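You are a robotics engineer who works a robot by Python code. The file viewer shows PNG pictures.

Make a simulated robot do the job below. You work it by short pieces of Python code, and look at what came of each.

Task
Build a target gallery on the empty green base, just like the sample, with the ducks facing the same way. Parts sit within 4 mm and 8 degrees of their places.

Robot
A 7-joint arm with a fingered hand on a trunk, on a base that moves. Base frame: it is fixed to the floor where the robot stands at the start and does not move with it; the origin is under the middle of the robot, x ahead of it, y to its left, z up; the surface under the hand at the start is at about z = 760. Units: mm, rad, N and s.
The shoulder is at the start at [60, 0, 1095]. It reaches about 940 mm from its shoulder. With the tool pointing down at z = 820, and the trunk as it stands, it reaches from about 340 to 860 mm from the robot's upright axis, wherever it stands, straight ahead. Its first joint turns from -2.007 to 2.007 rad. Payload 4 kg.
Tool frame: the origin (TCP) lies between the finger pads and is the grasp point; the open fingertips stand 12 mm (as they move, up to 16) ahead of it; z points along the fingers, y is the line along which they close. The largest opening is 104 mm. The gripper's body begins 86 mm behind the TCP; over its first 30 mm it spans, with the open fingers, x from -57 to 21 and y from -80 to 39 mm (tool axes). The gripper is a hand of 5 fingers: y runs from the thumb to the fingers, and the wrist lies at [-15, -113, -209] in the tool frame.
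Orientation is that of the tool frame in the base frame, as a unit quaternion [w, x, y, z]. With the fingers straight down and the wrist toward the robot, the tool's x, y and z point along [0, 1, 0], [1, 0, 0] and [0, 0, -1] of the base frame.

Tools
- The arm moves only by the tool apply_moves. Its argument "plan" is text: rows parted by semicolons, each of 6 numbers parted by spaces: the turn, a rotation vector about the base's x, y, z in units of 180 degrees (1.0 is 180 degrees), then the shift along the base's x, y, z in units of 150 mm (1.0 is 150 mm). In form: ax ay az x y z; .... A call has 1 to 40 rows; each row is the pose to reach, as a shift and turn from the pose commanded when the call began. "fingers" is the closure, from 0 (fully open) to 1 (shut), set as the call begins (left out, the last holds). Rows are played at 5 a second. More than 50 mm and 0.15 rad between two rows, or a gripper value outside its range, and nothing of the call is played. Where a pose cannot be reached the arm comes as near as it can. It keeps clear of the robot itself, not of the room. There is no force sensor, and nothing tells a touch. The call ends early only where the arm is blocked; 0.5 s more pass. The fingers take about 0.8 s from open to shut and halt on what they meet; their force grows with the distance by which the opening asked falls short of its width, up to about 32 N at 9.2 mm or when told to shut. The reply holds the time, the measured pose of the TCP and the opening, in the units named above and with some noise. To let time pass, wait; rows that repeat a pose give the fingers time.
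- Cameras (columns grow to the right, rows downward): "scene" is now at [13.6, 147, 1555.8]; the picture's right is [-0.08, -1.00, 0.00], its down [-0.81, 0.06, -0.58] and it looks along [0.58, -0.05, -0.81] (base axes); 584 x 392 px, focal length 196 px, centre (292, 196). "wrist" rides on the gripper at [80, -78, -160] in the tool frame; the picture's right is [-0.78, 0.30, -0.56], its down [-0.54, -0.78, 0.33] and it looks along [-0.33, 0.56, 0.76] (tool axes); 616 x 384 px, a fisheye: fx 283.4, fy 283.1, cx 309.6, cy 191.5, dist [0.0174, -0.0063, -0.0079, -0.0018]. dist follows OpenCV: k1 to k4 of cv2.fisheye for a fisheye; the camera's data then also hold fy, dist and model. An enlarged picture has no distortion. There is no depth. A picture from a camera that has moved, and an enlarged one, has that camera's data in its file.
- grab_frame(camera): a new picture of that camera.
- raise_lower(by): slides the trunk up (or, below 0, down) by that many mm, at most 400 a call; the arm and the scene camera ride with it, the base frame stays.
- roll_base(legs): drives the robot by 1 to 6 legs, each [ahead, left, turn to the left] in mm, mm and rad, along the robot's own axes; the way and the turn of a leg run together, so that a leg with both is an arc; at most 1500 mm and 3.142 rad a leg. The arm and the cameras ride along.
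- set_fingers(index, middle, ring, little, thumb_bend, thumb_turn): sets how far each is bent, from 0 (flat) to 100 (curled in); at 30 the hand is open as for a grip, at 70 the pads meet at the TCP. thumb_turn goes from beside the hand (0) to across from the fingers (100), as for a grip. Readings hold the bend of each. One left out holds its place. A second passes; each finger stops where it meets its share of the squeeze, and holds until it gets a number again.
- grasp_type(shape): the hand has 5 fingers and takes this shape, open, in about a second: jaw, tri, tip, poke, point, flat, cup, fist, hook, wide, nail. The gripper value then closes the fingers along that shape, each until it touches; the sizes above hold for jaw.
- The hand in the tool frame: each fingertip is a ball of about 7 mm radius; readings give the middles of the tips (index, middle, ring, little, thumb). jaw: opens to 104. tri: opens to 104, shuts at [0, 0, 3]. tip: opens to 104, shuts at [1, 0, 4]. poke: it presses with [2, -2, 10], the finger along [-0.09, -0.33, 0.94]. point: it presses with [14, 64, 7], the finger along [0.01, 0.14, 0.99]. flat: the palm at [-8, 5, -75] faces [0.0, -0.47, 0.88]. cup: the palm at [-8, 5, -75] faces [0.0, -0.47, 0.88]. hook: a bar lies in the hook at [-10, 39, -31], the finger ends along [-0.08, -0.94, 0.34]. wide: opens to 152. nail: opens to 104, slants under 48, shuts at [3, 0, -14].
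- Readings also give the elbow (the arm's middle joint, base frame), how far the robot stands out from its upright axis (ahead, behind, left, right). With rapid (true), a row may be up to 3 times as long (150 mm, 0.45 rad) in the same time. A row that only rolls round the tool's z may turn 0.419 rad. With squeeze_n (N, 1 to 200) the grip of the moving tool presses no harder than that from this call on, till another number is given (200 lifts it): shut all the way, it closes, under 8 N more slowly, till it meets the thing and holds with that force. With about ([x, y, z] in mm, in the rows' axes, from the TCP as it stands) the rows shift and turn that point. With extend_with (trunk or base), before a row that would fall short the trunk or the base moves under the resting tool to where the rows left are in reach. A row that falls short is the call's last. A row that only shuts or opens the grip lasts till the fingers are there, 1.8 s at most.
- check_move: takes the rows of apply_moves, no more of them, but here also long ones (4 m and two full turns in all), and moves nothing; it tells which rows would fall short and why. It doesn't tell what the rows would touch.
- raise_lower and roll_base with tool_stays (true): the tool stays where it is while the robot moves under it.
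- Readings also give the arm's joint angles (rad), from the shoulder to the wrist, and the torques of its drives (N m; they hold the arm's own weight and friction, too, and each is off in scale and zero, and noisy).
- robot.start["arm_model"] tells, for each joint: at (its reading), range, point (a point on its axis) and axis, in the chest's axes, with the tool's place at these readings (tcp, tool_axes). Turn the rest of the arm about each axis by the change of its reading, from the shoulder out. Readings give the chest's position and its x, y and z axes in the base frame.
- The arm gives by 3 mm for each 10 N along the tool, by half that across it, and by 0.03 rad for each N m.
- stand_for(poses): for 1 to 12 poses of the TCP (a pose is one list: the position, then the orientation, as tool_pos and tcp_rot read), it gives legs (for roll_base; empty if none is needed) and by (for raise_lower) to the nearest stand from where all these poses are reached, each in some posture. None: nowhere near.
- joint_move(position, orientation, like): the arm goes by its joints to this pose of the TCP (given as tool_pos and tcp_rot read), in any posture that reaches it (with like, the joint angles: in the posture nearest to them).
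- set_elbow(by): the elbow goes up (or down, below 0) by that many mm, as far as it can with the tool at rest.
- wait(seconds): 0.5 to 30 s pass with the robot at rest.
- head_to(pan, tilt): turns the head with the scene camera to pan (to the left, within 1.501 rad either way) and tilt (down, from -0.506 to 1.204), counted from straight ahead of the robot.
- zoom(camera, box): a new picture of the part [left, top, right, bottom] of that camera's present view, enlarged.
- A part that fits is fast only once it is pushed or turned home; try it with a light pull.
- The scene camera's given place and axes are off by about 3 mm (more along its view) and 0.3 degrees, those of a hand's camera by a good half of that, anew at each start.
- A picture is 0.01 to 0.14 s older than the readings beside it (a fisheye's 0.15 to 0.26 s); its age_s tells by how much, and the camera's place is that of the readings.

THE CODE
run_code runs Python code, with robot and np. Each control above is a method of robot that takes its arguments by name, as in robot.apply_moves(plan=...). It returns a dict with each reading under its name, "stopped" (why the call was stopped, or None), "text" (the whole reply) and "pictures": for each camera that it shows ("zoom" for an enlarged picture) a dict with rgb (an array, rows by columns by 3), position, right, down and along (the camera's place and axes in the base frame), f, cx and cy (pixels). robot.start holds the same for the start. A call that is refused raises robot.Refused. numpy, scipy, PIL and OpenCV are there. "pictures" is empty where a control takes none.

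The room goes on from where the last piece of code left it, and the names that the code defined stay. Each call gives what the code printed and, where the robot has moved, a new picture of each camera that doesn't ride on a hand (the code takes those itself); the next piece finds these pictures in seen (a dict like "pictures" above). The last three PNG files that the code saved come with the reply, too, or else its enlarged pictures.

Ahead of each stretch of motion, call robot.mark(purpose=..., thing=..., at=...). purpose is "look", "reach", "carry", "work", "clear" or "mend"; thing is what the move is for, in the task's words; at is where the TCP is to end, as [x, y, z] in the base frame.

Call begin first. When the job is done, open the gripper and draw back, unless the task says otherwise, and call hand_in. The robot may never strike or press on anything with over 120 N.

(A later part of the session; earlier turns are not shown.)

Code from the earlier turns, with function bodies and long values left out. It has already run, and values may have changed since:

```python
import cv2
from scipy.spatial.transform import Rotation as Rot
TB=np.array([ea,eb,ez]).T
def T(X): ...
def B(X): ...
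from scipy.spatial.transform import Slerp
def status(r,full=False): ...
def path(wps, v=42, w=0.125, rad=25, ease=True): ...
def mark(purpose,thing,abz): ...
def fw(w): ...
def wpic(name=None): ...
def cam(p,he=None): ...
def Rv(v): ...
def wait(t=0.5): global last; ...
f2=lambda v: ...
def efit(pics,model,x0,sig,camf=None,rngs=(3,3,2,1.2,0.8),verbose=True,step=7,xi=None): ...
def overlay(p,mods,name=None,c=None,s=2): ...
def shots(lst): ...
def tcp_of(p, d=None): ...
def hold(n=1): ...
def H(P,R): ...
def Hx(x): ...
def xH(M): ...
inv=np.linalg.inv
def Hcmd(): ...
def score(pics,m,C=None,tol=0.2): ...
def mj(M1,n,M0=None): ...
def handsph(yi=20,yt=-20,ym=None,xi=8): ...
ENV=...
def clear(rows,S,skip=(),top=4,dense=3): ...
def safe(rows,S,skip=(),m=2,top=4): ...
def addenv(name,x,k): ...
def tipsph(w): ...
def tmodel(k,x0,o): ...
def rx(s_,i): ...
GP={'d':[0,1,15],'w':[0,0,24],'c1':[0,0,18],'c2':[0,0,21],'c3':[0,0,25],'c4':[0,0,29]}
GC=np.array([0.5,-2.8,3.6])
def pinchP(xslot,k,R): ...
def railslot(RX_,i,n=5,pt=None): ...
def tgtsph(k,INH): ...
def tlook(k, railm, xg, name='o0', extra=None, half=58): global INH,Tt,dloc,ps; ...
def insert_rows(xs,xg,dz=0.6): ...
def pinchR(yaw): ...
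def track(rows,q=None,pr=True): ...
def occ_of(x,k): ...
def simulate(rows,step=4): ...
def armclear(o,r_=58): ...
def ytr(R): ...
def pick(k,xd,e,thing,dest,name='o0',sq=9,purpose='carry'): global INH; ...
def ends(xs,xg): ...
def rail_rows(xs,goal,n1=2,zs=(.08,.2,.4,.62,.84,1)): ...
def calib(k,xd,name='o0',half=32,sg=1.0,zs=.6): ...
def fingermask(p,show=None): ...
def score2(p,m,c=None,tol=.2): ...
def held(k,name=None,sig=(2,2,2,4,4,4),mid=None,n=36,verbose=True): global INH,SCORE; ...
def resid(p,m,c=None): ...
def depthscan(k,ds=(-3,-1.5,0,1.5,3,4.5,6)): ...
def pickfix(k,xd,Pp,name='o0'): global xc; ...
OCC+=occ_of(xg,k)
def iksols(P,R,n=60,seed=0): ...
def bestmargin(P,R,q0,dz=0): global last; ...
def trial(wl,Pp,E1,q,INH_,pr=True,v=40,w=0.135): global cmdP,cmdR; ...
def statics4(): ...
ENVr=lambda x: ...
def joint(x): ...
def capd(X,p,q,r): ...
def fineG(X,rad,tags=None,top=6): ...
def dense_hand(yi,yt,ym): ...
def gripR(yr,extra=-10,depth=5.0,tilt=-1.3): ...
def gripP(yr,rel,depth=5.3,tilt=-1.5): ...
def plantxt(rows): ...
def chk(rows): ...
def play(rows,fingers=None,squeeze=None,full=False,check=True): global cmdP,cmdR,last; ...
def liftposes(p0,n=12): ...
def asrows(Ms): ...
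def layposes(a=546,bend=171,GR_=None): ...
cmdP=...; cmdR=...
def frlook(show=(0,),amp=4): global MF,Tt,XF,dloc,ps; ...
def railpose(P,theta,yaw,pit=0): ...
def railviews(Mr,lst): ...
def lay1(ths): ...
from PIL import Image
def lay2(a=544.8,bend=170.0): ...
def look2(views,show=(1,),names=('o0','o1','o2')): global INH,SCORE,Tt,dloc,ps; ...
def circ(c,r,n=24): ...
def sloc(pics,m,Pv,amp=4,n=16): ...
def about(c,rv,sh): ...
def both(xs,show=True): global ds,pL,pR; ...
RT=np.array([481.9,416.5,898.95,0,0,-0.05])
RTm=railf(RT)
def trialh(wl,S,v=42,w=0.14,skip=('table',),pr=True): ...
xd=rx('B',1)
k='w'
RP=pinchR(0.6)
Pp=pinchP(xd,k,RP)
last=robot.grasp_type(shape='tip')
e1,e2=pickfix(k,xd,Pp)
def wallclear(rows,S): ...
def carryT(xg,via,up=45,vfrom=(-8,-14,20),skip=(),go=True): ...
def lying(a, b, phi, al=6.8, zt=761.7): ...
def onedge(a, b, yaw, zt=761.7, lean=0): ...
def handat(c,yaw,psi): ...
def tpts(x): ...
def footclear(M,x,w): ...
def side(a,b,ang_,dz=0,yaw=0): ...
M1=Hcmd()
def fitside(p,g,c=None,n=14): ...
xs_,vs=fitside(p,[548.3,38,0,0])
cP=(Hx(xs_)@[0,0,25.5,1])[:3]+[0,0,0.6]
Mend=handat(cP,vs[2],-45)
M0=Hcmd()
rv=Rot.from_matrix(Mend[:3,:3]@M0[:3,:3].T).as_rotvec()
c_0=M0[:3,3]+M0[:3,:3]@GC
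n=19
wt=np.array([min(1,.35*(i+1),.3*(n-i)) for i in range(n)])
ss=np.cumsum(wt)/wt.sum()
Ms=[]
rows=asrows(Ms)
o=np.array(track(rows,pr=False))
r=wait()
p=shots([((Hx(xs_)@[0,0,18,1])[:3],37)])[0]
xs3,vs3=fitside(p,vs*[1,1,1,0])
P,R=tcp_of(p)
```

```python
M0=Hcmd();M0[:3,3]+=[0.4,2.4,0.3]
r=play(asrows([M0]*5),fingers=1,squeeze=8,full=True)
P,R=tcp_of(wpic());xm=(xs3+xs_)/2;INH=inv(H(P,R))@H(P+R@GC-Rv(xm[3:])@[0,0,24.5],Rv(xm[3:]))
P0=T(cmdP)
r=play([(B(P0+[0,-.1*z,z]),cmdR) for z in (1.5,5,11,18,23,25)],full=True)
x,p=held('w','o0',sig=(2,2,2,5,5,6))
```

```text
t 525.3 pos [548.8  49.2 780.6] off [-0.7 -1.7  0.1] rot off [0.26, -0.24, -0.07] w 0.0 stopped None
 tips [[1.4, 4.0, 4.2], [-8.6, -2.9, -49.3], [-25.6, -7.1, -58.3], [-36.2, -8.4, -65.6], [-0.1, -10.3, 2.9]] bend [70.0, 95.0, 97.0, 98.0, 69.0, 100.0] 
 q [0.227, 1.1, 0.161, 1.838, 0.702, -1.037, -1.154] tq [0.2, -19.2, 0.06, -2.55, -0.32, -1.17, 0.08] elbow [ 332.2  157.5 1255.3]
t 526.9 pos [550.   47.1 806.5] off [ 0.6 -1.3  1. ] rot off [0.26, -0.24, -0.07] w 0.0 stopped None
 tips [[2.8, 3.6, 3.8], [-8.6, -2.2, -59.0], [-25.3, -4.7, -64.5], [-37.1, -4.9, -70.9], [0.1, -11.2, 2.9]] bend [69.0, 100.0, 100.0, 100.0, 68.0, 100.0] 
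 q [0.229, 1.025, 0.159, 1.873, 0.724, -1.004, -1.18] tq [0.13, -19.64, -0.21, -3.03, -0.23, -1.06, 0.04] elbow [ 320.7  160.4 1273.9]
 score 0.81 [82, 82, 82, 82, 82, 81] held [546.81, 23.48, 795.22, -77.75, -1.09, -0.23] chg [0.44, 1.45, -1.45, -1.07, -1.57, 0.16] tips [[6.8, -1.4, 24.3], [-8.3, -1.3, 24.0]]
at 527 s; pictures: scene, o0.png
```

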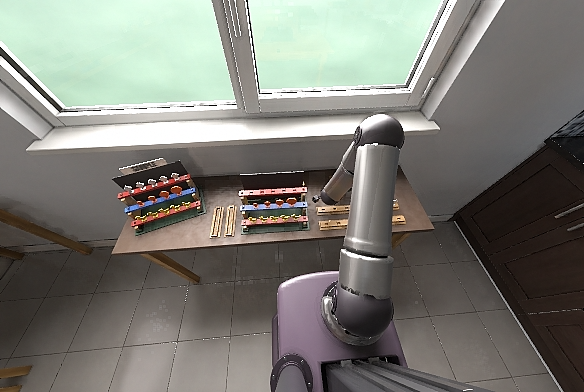

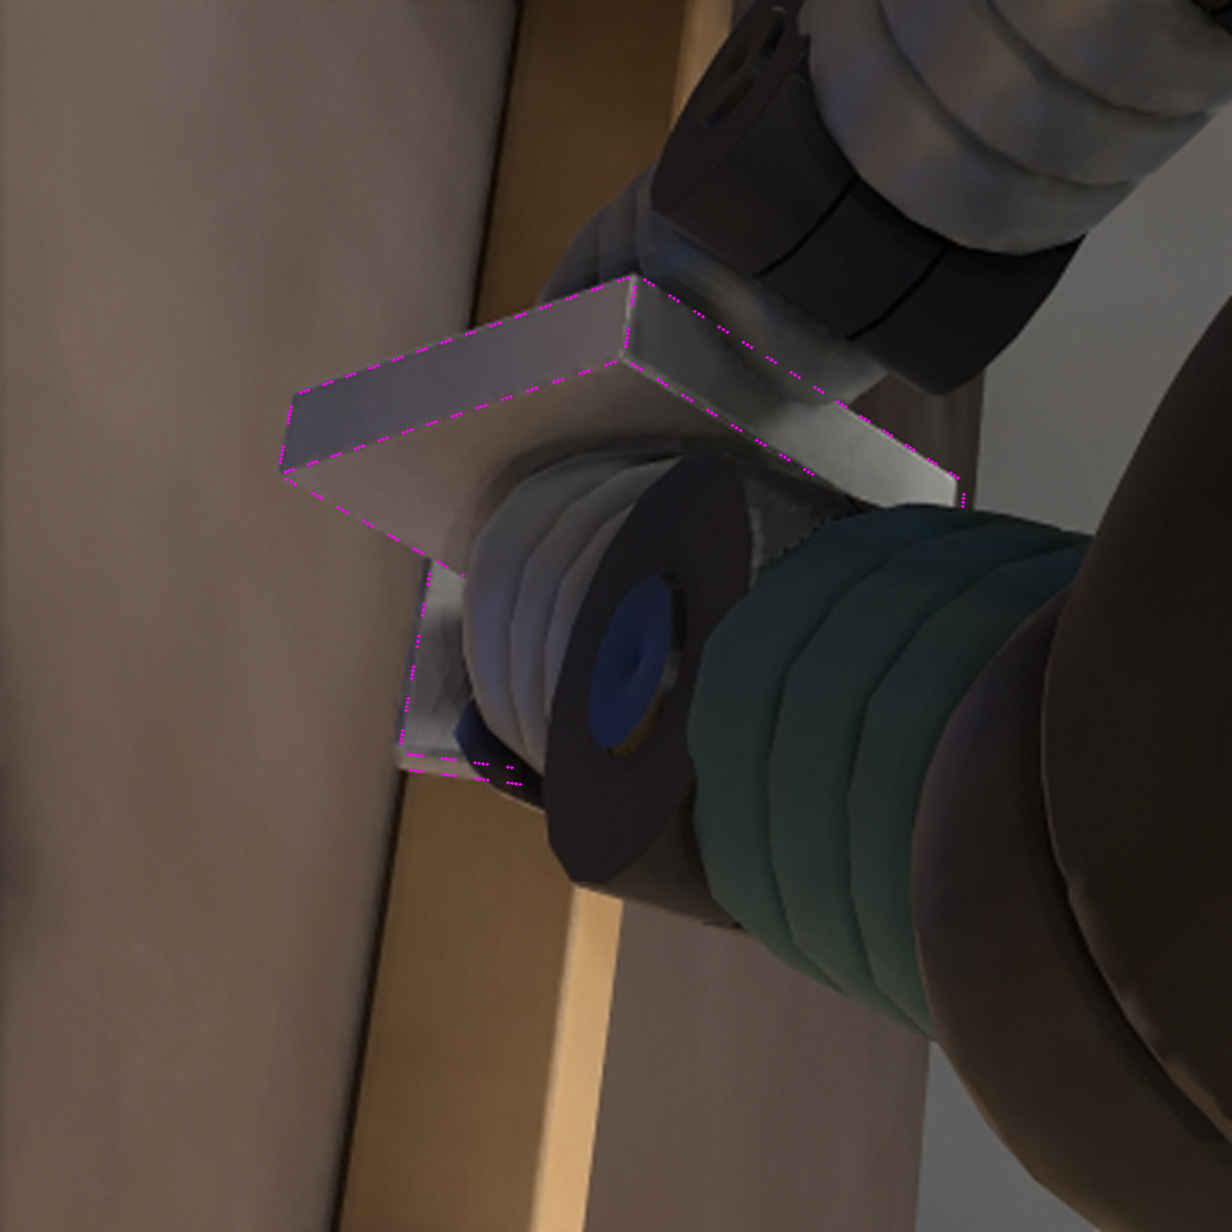

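```python
xg=railslot(RT,0)
for ln in (0,-2,-3.5):
    Mg=Hx(xg+[0,0,0.5,0,ln,0])@inv(INH);o=[]
    for w in (4,13):
        S=tipsph(w);X=S[:,:3]@Mg[:3,:3].T+Mg[:3,3];o.append(fineG(X,S[:,3],S[:,:3],top=1))
    print(ln,f2(Mg[:3,3]),f2(ytr(Mg[:3,:3])),o)
Mg=Hx(xg+[0,0,14.5,0,-2.5,0])@inv(INH);Rg=TB@Mg[:3,:3]
Rm=Slerp([0,1],Rot.from_matrix(np.array([cmdR,Rg])))(.5).as_matrix()
rows=path([([520,75,895],Rm),([468,225,972],Rg)],v=28,w=.11,rad=60)
S=np.vstack([tipsph(4),tgtsph('w',INH)])
clear(rows,S,top=5);armclear(simulate(rows));o=np.array(track(rows,pr=False));print(np.abs(np.diff(o,axis=0)).max().round(2));chk(rows)
```

```text
0 [484.45, 501.66, 925.55] [-10.75, 1.35, 32.11] [[('wall', (3.2, [8, 33, -33]))], [('wall', (0.1, [8, 36, -33]))]]
-2 [483.54, 501.66, 925.62] [-10.74, -0.61, 32.48] [[('wall', (5.2, [8, 33, -33]))], [('wall', (2.2, [8, 36, -33]))]]
-3.5 [482.85, 501.66, 925.65] [-10.75, -2.09, 32.76] [[('wall', (6.8, [8, 33, -33]))], [('wall', (3.7, [8, 36, -33]))]]
 clearance [('railM', (9.8, 0.0, [86, -88, -174])), ('railT', (12.7, 1.3, [86, -88, -174])), ('sideRt', (15.3, 0.0, [86, -88, -174])), ('sideR', (16.1, 0.0, [86, -88, -174])), ('pinR2', (22.2, 0.7, [86, -88, -174]))]
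   min [0.25, 0.57, 0.17, 1.89, 0.49, -0.97, -1.17] max [1.3, 1.0, 1.16, 2.2, 0.72, 0.0, -0.61] end [1.3, 0.67, 1.16, 2.2, 0.55, 0.0, -0.61]
   arm clearance (93, 'railT') joint margin [0.65, 0.89, 1.41, 0.46, 2.14, 1.04, 1.83]
0.12
15 rows: every row is in reach
at 527 s; pictures: scene
```

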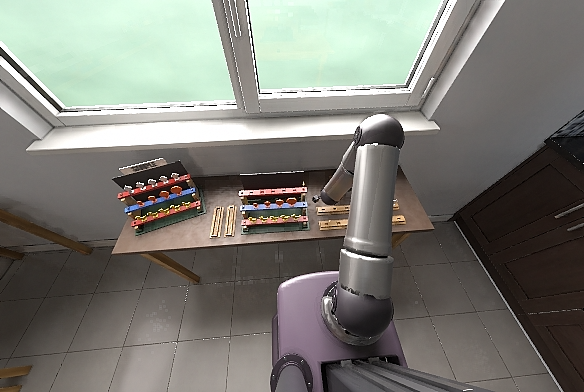

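```python
Mg=Hx(xg+[0,0,14.5,0,-3,0])@inv(INH);Rg=TB@Mg[:3,:3]
rows=path([([528,52,895],Rm),([468,222,972],Rg)],v=28,w=.11,rad=60)
safe(rows,S,top=4,m=8);armclear(simulate(rows))
mark('carry','first white diamond',xg[:3]+[0,0,27])
r=play(rows);r=wait();status(r,True)
x,p=held('w','o0')
```

```text
clearance [('railM', (10.3, 0.0, [86, -88, -174])), ('railT', (15.5, 1.3, [86, -88, -174])), ('sideRt', (15.7, 0.0, [86, -88, -174])), ('sideR', (16.5, 0.0, [86, -88, -174]))]
   min [0.25, 0.6, 0.17, 1.88, 0.48, -0.96, -1.17] max [1.32, 1.0, 1.17, 2.2, 0.72, -0.0, -0.64] end [1.32, 0.68, 1.17, 2.2, 0.56, -0.0, -0.64]
   arm clearance (93, 'railT') joint margin [0.64, 0.91, 1.4, 0.46, 2.14, 1.04, 1.83]
t 530.4 pos [466.6 220.4 972.8] off [-1.4 -1.6  0.8] rot off [-0.01, 0.33, -0.47] w 0.0 stopped None
t 530.9 pos [466.6 220.6 972.7] off [-1.4 -1.4  0.7] rot off [-0.0, 0.28, -0.32] w 0.0 stopped None
 tips [[1.5, 3.8, 4.1], [-8.6, -2.2, -59.0], [-25.3, -4.7, -64.5], [-37.1, -4.9, -70.9], [-0.4, -10.1, 3.0]] bend [68.0, 100.0, 100.0, 100.0, 70.0, 100.0] 
 q [1.323, 0.672, 1.168, 2.197, 0.522, 0.007, -0.592] tq [0.09, -10.56, 3.61, -4.48, -0.03, -0.2, 0.02] elbow [  84.7   17.2 1370.5]
 score 0.72 [72, 72, 72, 72, 72, 72] held [465.35, 225.65, 945.73, 0.35, -1.1, -1.75] chg [0.37, 0.28, -0.89, 0.33, 1.71, -1.26] tips [[5.8, -2.3, 24.4], [-8.3, -2.2, 24.3]]
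at 531 s; pictures: scene, o0.png
```

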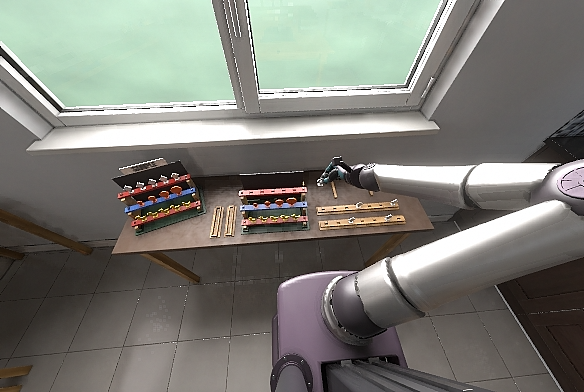

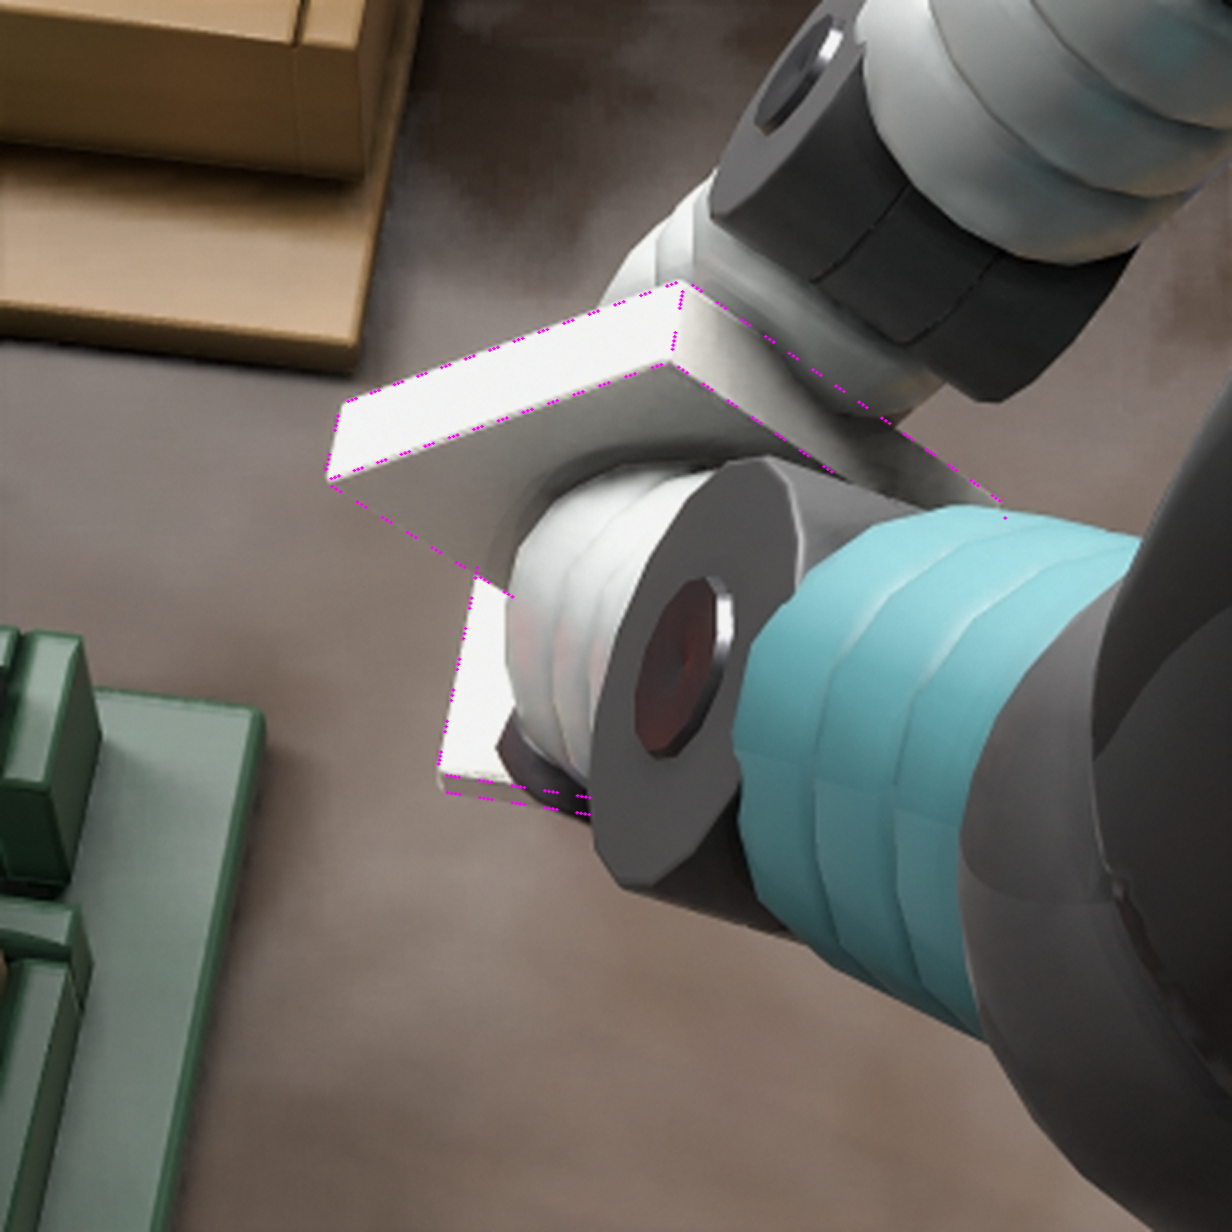

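```python
def carryT(xg,pre,lean=-2,vfrom=(-8,-14,20),skip=(),v=28,rad=45):
    Mg=Hx(xg+[-0.5,0,14.5,0,lean,0])@inv(INH);Pg,Rg=Mg[:3,3],TB@Mg[:3,:3];print(' goal',f2(Pg),f2(ytr(Mg[:3,:3])))
    wps=[(np.array(p_,float),Rg if f else cmdR) for p_,f in pre]+[(Pg+vfrom,Rg),(Pg,Rg)]
    rows=path(wps,v=v,w=0.11,rad=rad);S=np.vstack([tipsph(4),tgtsph('w',INH)])
    safe(rows,S,top=5,skip=('wall',)+tuple(skip),m=2);assert wallclear(rows,S)>5;assert armclear(simulate(rows))>25
    r=play(rows);r=wait();status(r,True)
    return tlook('w',RTm,xg)
xs=carryT(xg,[([466,420,972],1)],lean=-2.5)
```

```text
goal [481.75, 501.55, 940.57] [-9.49, -2.85, 32.53]
 clearance [('railT', (2.5, 12.7, [-12, -2, 29])), ('pinL', (26.5, 12.7, [-12, -2, 29])), ('pinR', (28.9, 2.7, [-12, -2, 29])), ('sideLt', (29.1, 12.7, [-12, -2, 29])), ('C3', (36.6, 5.0, [-12, -2, 29]))]
 wall clearance 10.4
   min [0.32, 0.63, 1.02, 2.08, 0.53, -0.65, -0.58] max [1.29, 0.81, 1.19, 2.26, 0.89, -0.03, -0.46] end [0.32, 0.81, 1.02, 2.08, 0.85, -0.65, -0.46]
   arm clearance (196, 'C3') joint margin [0.66, 0.94, 1.38, 0.4, 1.97, 1.36, 2.42]
t 534.7 pos [482.7 499.9 940.5] off [ 0.9 -1.6 -0.1] rot off [0.25, 0.0, -0.18] w 0.0 stopped None
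t 535.2 pos [482.7 499.9 940.6] off [ 0.9 -1.6  0. ] rot off [0.18, -0.13, -0.06] w 0.0 stopped None
 tips [[1.5, 3.8, 4.1], [-8.6, -2.2, -59.0], [-25.3, -4.7, -64.5], [-37.1, -4.9, -70.9], [-0.5, -8.8, 3.5]] bend [68.0, 100.0, 100.0, 100.0, 69.0, 100.0] 
 q [0.342, 0.82, 1.04, 2.084, 0.843, -0.661, -0.463] tq [0.06, -14.29, 4.35, -3.98, -0.67, -0.36, 0.02] elbow [ 268.8  142.1 1332.2]
 score 0.84 [93, 93, 93, 92, 92, 92] held [482.45, 506.02, 914.04, -0.08, -2.26, 0.43] chg [0.68, -0.24, -0.39, -0.16, 0.47, 0.55] tips [[4.9, -2.2, 24.9], [-7.8, -2.0, 24.1]]
 fit n,med mm: [(181, 0.02)]
 loc corr [-0.71, 0.83, 0.29, -0.0, -0.02, 0.02] true tcp [481.2 501.9 941.8] true-cmd [-0.5  0.4  1.3] rot [0.08, -0.26, -0.06]
 depth fix -0.6 rel to slot [-0.47, 0.16, 15.92, -0.08, -2.29, 0.5] tab tip [-0.15, 0.15, 7.92]
at 535 s; pictures: scene, o0.png
```

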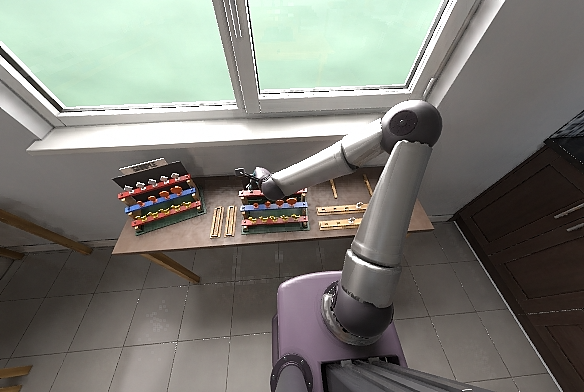

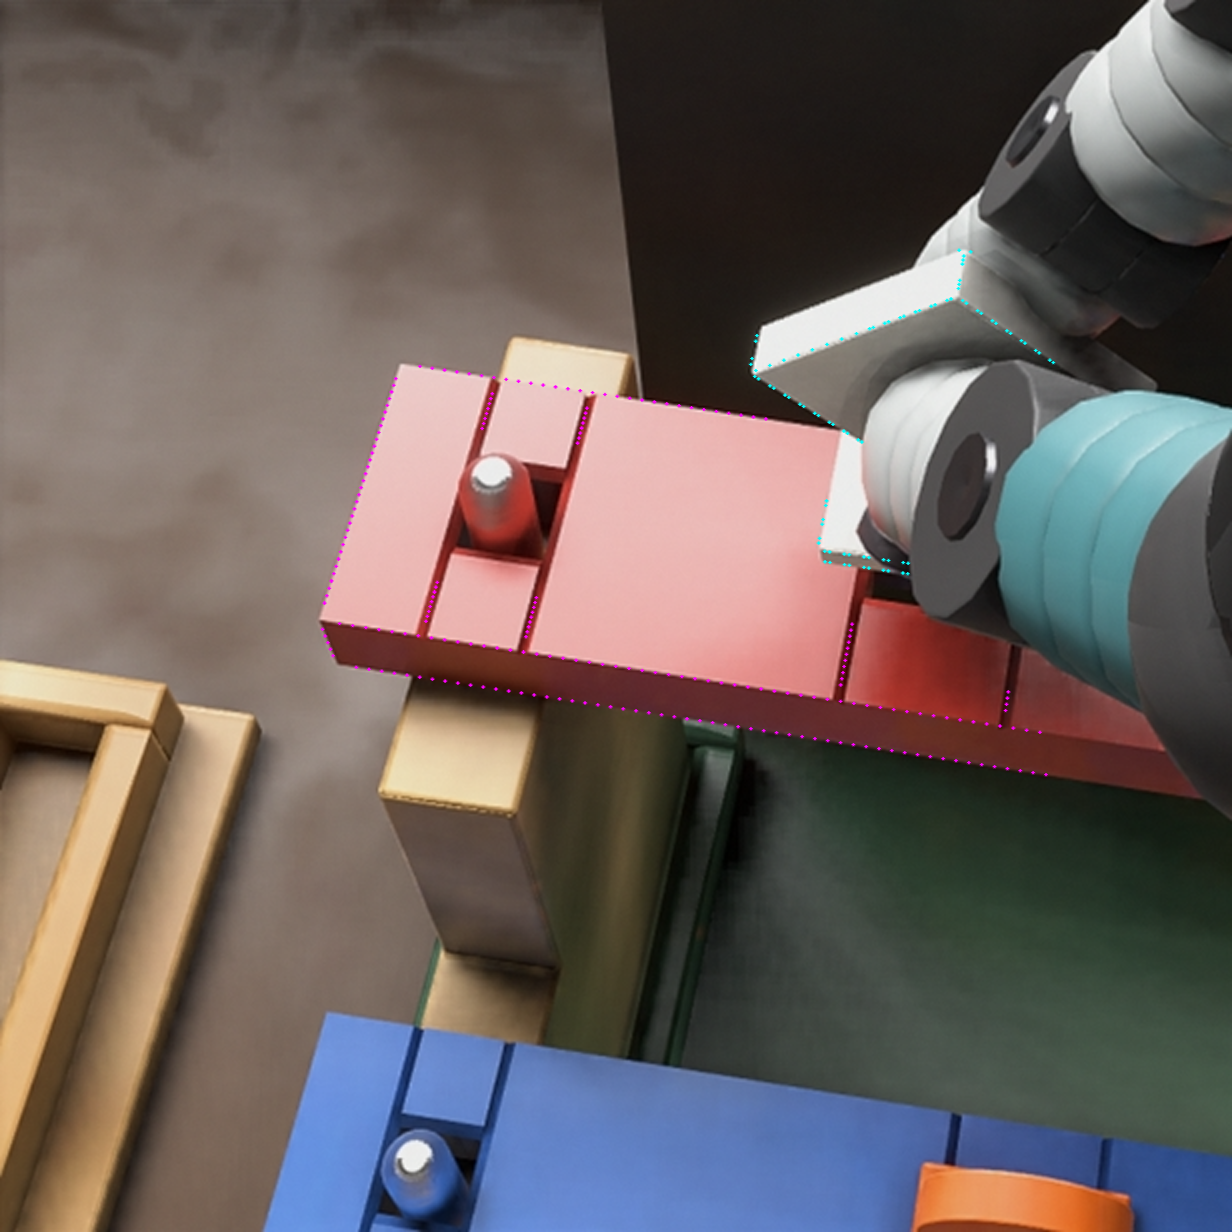

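```python
def seatT(xg,xs,lean=-2,name='o1'):
    rows=insert_rows(xs,xg+[-0.1*abs(lean),0,0,0,lean,0],0.4);wallclear(rows,tipsph(4))
    r=play(rows);r=wait();status(r)
    xs=tlook('w',RTm,xg,name);rel=xH(inv(Hx(xg))@Hx(xs))
    ok=rel[2]<3.2 and abs(rel[0])<1.8 and abs(rel[1])<1.8 and np.abs(rel[3:5]).max()<6 and abs(rel[5])<7 and SCORE>.6
    print(' seated' if ok else ' NOT seated');return ok,xs
ok,xs=seatT(xg,xs+[-0.2,0.4,0,0,0,0],lean=-2.2)
```

```text
wall clearance 7.6
t 536.7 pos [481.9 498.9 925.3] off [-0.3 -2.   0.3] rot off [0.04, -0.18, 0.01] w 0.0 stopped None
t 537.2 pos [481.9 498.8 925.2] off [-0.3 -2.1  0.2] rot off [0.04, -0.14, -0.14] w 0.0 stopped None
 score 0.83 [96, 96, 96, 96, 96, 96] held [480.15, 503.89, 899.81, 0.31, -0.97, -0.08] chg [0.03, 0.1, 0.23, 0.39, 1.17, -0.0] tips [[5.8, -2.8, 24.6], [-8.1, -1.9, 23.2]]
 fit n,med mm: [(177, 0.04)]
 loc corr [0.72, 2.12, 0.56, -0.0, -0.03, 0.03] true tcp [480.6 501.  927.1] true-cmd [-1.6  0.1  2.1] rot [-0.01, -0.23, -0.06]
 depth fix -0.1 rel to slot [-1.14, -0.67, 1.52, 0.31, -1.0, -0.0] tab tip [-1.0, -0.62, -6.48]
 seated
at 537 s; pictures: scene, o1.png
```

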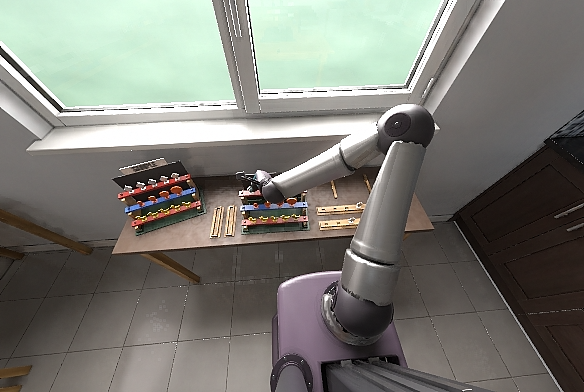

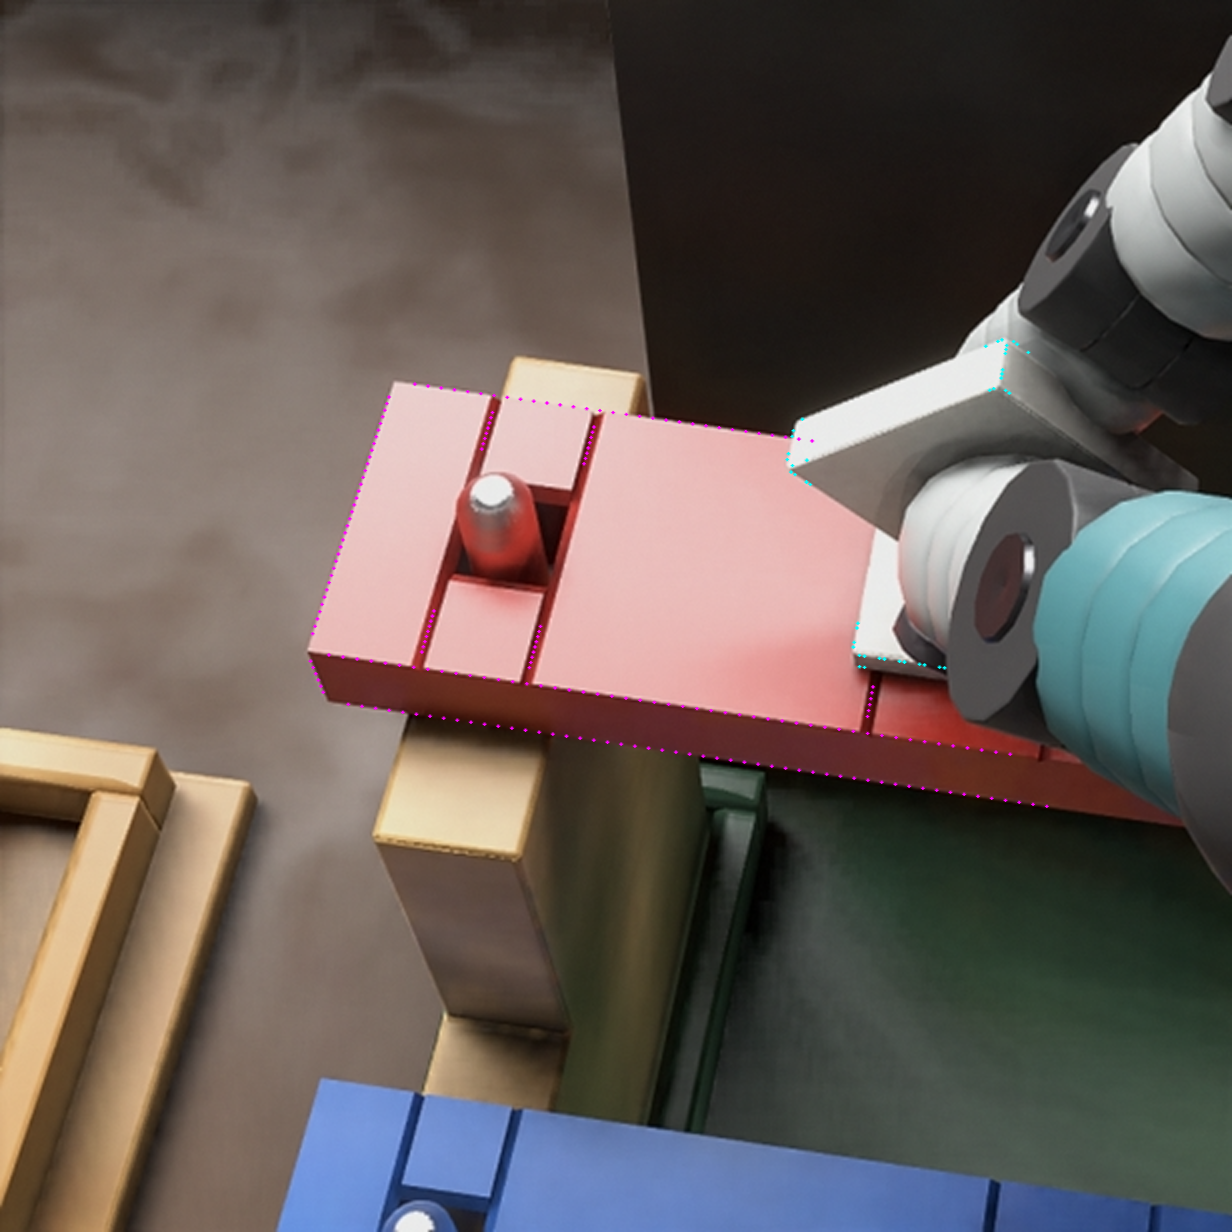

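```python
GP['w']=[0,0,25.5]
def fetchT(s_,i,thing,pre,skip=(),op0=13,op=22,ztop=40):
    global k,xd,RP,Pp,e1,e2
    k='w';xd=rx(s_,i);RP=pinchR(0.6);Pp=pinchP(xd,k,RP);P0=T(cmdP)
    Pa=P0+[-1.2,0,0];R0=cmdR
    first=[(B(P0+[-.6,0,0]),R0),(B(Pa),R0)]
    wps=[(Pa+[-.5,-12,24],R0),(Pa+[-9,-48,42],R0)]+[(np.array(v,float),RP) for v in pre]+[(Pp+[0,0,ztop],RP)]
    cp=cmdP;globals()['cmdP']=B(Pa)
    try: rows=first+path(wps,v=40,w=0.13,rad=25)
    finally: globals()['cmdP']=cp
    safe(rows,tipsph(op0),skip=('wall',)+tuple(skip),top=5,m=4);assert wallclear(rows,tipsph(op0))>1.5;assert armclear(simulate(rows))>25
    mark('reach',thing,Pp)
    r=play(rows,fingers=fw(op0))
    rows=mj(H(Pp,TB.T@RP),5);safe(rows,tipsph(op),skip=(s_+str(i),),top=2)
    r=play(rows,fingers=fw(op));r=wait();status(r)
    e1,e2=pickfix(k,xd,Pp)
addenv('W0',xg,'w');OCC+=occ_of(xg,'w')
fetchT('F',2,'second white diamond',[[452,280,968],[392,120,885]],skip=('W0',))
z1=robot.zoom(camera='scene',box=[225,160,325,237])['pictures']['zoom'];Image.fromarray(cv2.resize(z1['rgb'],None,fx=2,fy=2,interpolation=cv2.INTER_CUBIC)).save('a.png')
```

```text
clearance [('railT', (15.9, 0.7, [0, -14, 3])), ('F2', (18.5, 16.7, [0, -14, 3])), ('pinL', (33.7, 0.0, [0, -14, 3])), ('sideLt', (39.3, 0.0, [0, -14, 3])), ('C0', (41.6, 1.7, [0, -14, 3]))]
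 wall clearance 4.7
   min [0.33, 0.29, 0.79, 2.08, 0.24, -0.71, -1.3] max [1.32, 0.88, 1.08, 2.4, 1.5, -0.35, -0.44] end [1.32, 0.77, 0.81, 2.37, 0.24, -0.44, -0.94]
   arm clearance (182, 'C3') joint margin [0.64, 0.61, 1.48, 0.25, 1.36, 1.3, 1.7]
t 542.4 pos [379.2  80.7 847.2] off [-1.8 -1.5 -0.4] rot off [0.15, 0.17, 0.11] w 12.3 stopped None
 clearance [('rackF', (17.8, 4.7, [0, -18, 3])), ('table', (34.3, 4.7, [0, -18, 3]))]
t 543.7 pos [380.4  80.9 808.3] off [-0.6 -1.3  0.7] rot off [0.15, 0.17, 0.11] w 19.5 stopped None
t 544.2 pos [380.4  80.8 808.4] off [-0.6 -1.4  0.8] rot off [0.15, 0.17, 0.11] w 19.5 stopped None
 loc score 0.46 try 5 fit n,med mm: [(472, 0.17)]
 loc corr [0.62, 1.4, 1.81, 0.07, -0.09, -0.05] true tcp [380.6  81.8 808.6] true-cmd [-0.5 -0.4  1.1] rot [0.14, 0.09, 0.12]
 calib 0.93 [378.86, 83.04, 778.41, -0.05, 0.09, 0.47, 15.02, 23.97, 17.18] d [0.27, -0.01, 0.11, -0.05, 0.09, -0.11, 0.02, 0.07, 0.03] sd [0.22, 0.26, 0.57, 0.24, 0.19, 0.25, 0.11, 0.2, 0.17]
 err rack [-0.45, -0.39, 1.06] err part [-0.76, -0.4, 0.96] off [-0.6 -1.4  0.8]
at 544 s; pictures: scene, o0.png, a.png
```

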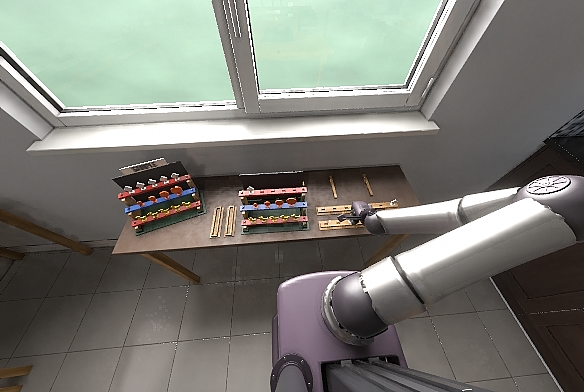

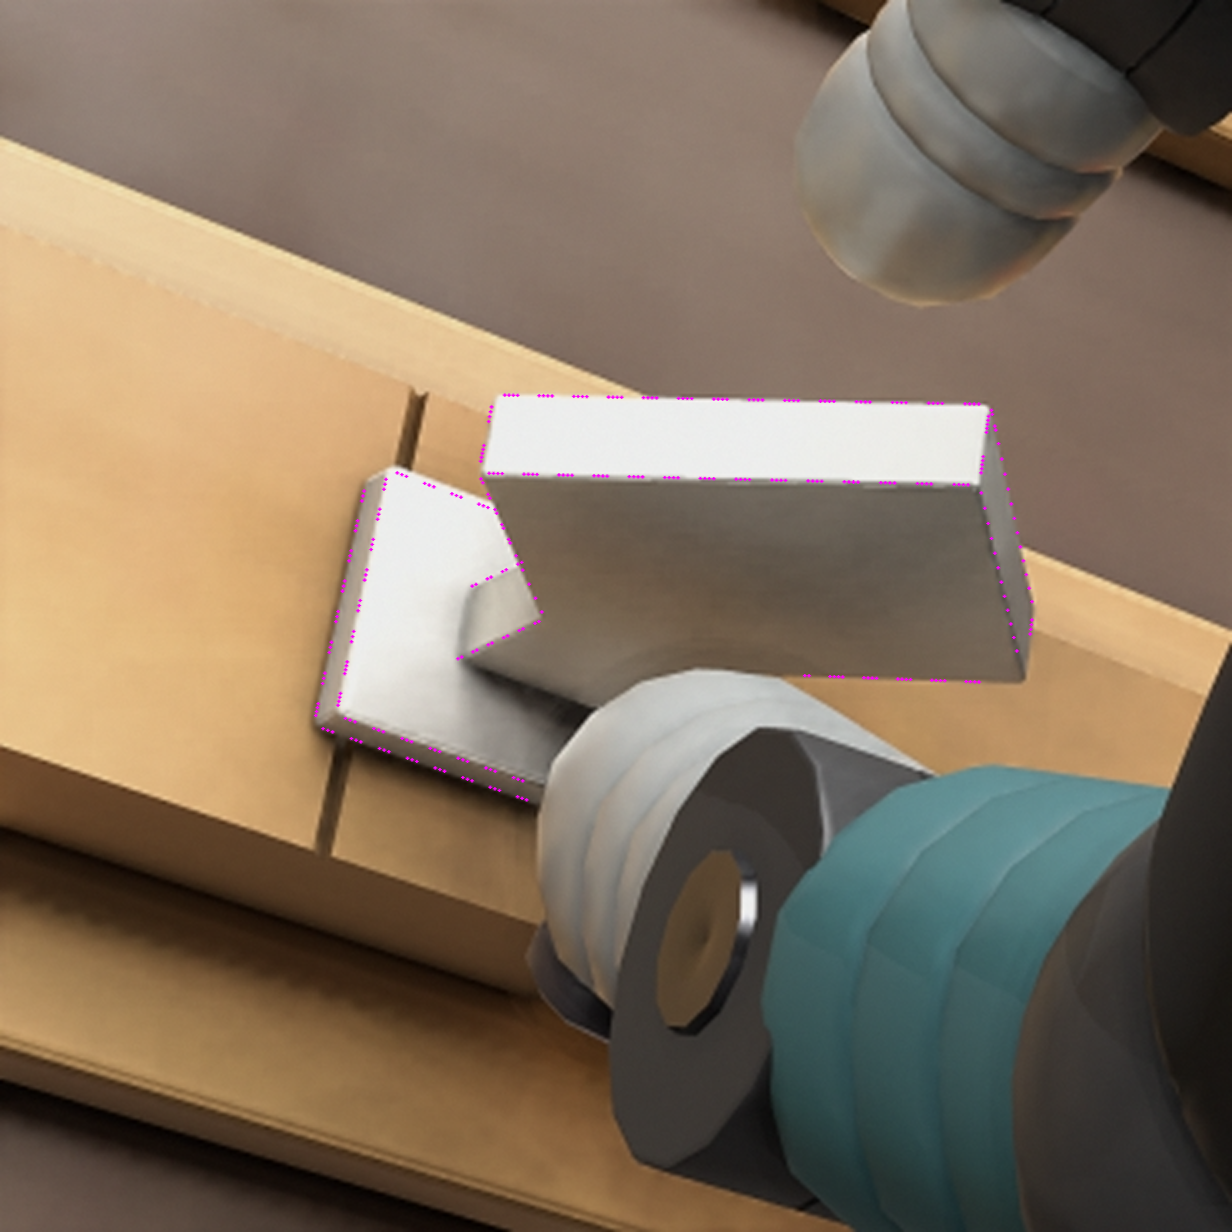

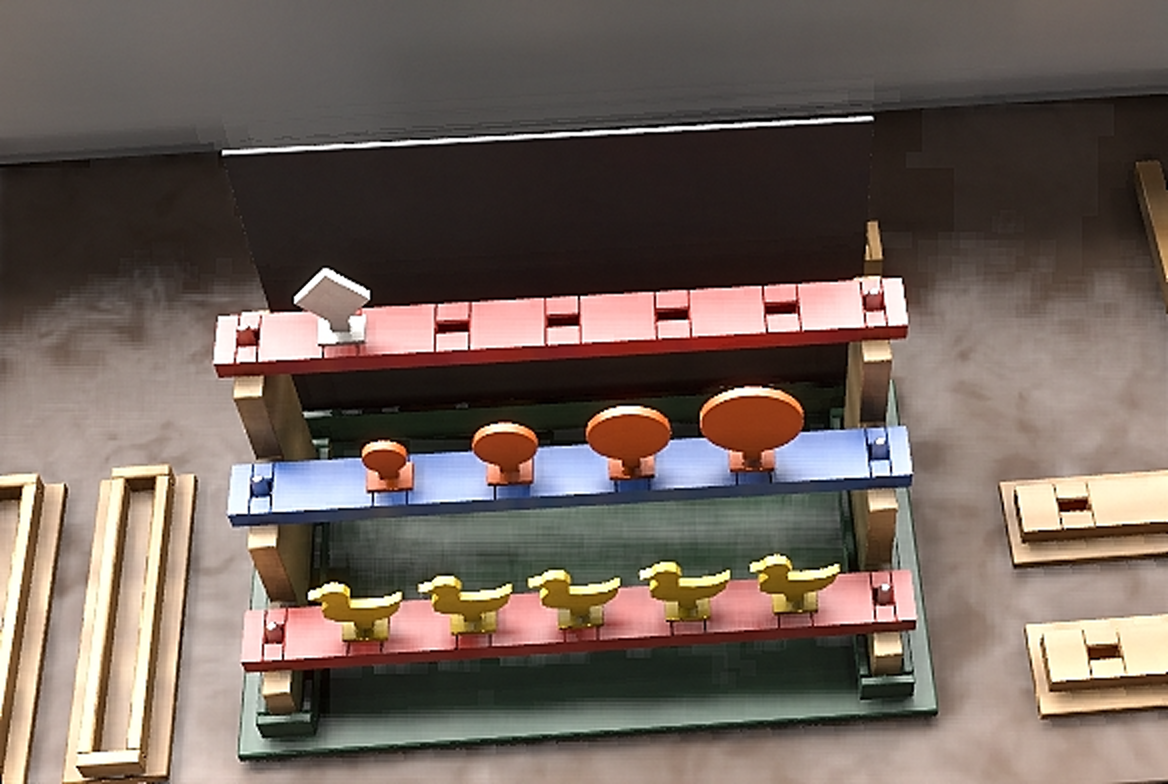

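```python
xg=railslot(RT,1)
x,s=pick(k,xd,np.array([-0.6,0.0,0.9]),'second white diamond',xg[:3]+[0,0,29],sq=8)
```

```text
t 545.5 pos [381.8  80.9 806. ] off [ 0.2 -1.2 -0.7] rot off [0.15, 0.17, 0.11] w 0.0 stopped None
 tips [2.7, 1.1, 3.1] [-0.4, -11.5, 3.6]
t 547.1 pos [380.8  80.2 828. ] off [-0.8 -2.   1.3] rot off [0.15, 0.17, 0.11] w 0.0 stopped None
 score 0.89 [154, 154, 154, 154, 154, 154] held [378.02, 82.44, 798.24, -0.76, -1.99, 0.75] chg [1.22, 0.26, 0.07, -0.59, -2.02, 0.12] tips [[4.6, 0.9, 26.7], [-9.1, 0.0, 25.2]]
 score 0.89 [2.7, 1.9, 2.5] [-0.4, -11.5, 3.6]
at 547 s; pictures: scene, o0.png
```

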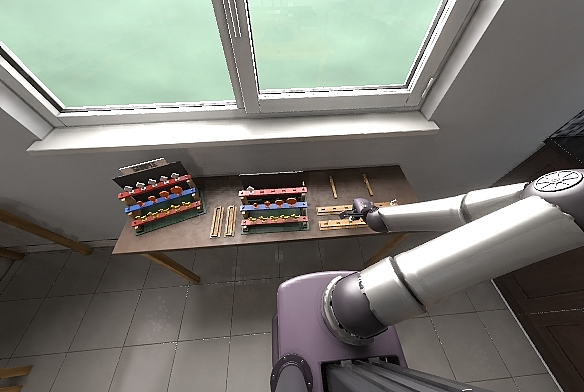

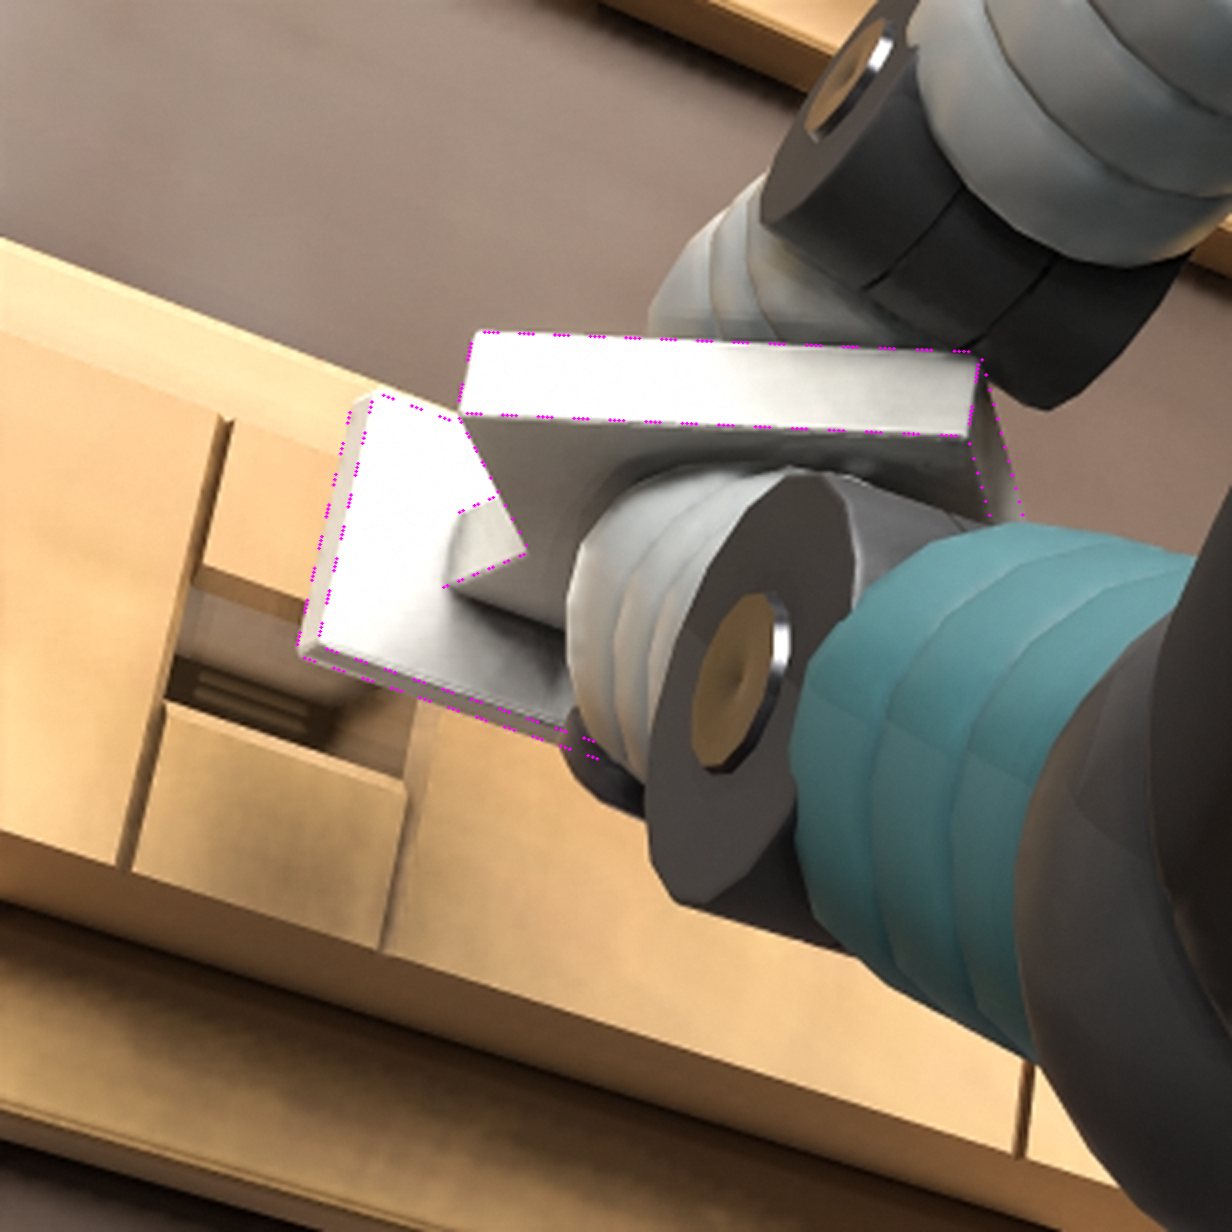

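```python
del ENV['F2']
def leans(xg,ls=(0,-2,-4,-5.5)):
    ft=np.array(last['fingertips']);print('plate at tool y',round(float((INH@[0,0,25.5,1])[1]),1))
    for ln in ls:
        Mg=Hx(xg+[-0.1*abs(ln),0,0.8,0,ln,0])@inv(INH);o=[]
        for S,sh in ((handsph(ft[0,1]+1,ft[4,1],None,1),0),(tipsph(13),0),(tipsph(13),-3)):
            X=S[:,:3]@Mg[:3,:3].T+Mg[:3,3]+[sh,0,0];o.append(fineG(X,S[:,3],S[:,:3],top=1)[0][1])
        print(ln,f2(Mg[:3,3]),f2(ytr(Mg[:3,:3])),o)
leans(xg)
```

```text
plate at tool y -2.6
0 [484.17, 460.1, 928.88] [-9.51, -1.76, 0.43] [(5.2, [-9, 32, -30]), (-0.6, [8, 36, -33]), (2.3, [8, 36, -33])]
-2 [482.96, 460.1, 928.94] [-9.53, -3.73, 0.76] [(7.6, [-9, 32, -30]), (2.1, [8, 36, -33]), (5.0, [8, 36, -33])]
-4 [481.74, 460.1, 928.96] [-9.56, -5.71, 1.09] [(10.0, [-9, 32, -30]), (4.9, [8, 36, -33]), (7.7, [8, 36, -33])]
-5.5 [480.82, 460.1, 928.96] [-9.58, -7.18, 1.34] [(11.9, [-9, 32, -30]), (7.0, [8, 36, -33]), (9.7, [8, 36, -33])]
at 547 s; pictures: none, as the robot has not moved
```

```python
P0=T(cmdP)
xs=carryT(xg,[(P0+[4,4,45],0),([452,200,972],1),([466,385,974],1)],lean=-3.5,vfrom=(-8,-14,20),v=30,rad=60)
```

```text
goal [481.89, 460.1, 942.66] [-9.55, -5.21, 1.01]
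 clearance [('railT', (2.5, 18.7, [1, -3, 33])), ('rackF', (10.8, 0.0, [1, -3, 33])), ('W0', (14.1, 18.7, [8, -4, 4])), ('table', (27.3, 0.0, [1, -3, 33])), ('pinR', (31.5, 11.0, [1, -3, 33]))]
 wall clearance 12.2
   min [-0.07, 0.23, 0.58, 1.92, 0.24, -0.84, -1.29] max [1.29, 0.81, 0.86, 2.37, 1.63, -0.2, -0.87] end [-0.07, 0.61, 0.72, 1.92, 1.57, -0.84, -1.15]
   arm clearance (226, 'W0') joint margin [0.66, 0.55, 1.71, 0.28, 1.24, 1.17, 1.71]
t 552.0 pos [481.9 458.3 941. ] off [ 0.  -1.8 -1.7] rot off [-0.1, 0.19, 0.04] w 0.0 stopped None
t 552.5 pos [482.  458.5 941.1] off [ 0.1 -1.6 -1.6] rot off [-0.1, 0.19, 0.04] w 0.0 stopped None
 tips [[2.2, 4.2, 3.3], [-9.0, -2.1, -59.3], [-24.8, -4.1, -64.5], [-37.4, -5.8, -70.5], [1.2, -10.7, 3.1]] bend [68.0, 100.0, 100.0, 100.0, 68.0, 100.0] 
 q [-0.063, 0.604, 0.709, 1.93, 1.566, -0.822, -1.15] tq [0.11, -14.97, 2.09, -5.64, -0.67, -0.34, 0.05] elbow [ 228.3  239.5 1381.8]
 score 0.70 [132, 129, 129, 127, 127, 127] held [482.29, 461.1, 910.42, 2.0, -1.82, -4.58] chg [0.0, 1.34, -1.64, 2.13, 1.58, -4.7] tips [[6.2, 0.2, 27.8], [-8.7, 0.4, 27.1]]
 fit n,med mm: [(208, 0.04)]
 loc corr [-0.47, 1.0, 0.62, 0.06, -0.08, -0.08] true tcp [482.3 459.3 941.9] true-cmd [ 0.4 -0.8 -0.8] rot [-0.07, 0.02, 0.09]
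 depth fix -0.2 rel to slot [-0.16, 0.65, 12.29, 2.06, -1.9, -4.61] tab tip [0.12, 0.92, 4.3]
at 553 s; pictures: scene, o0.png
```

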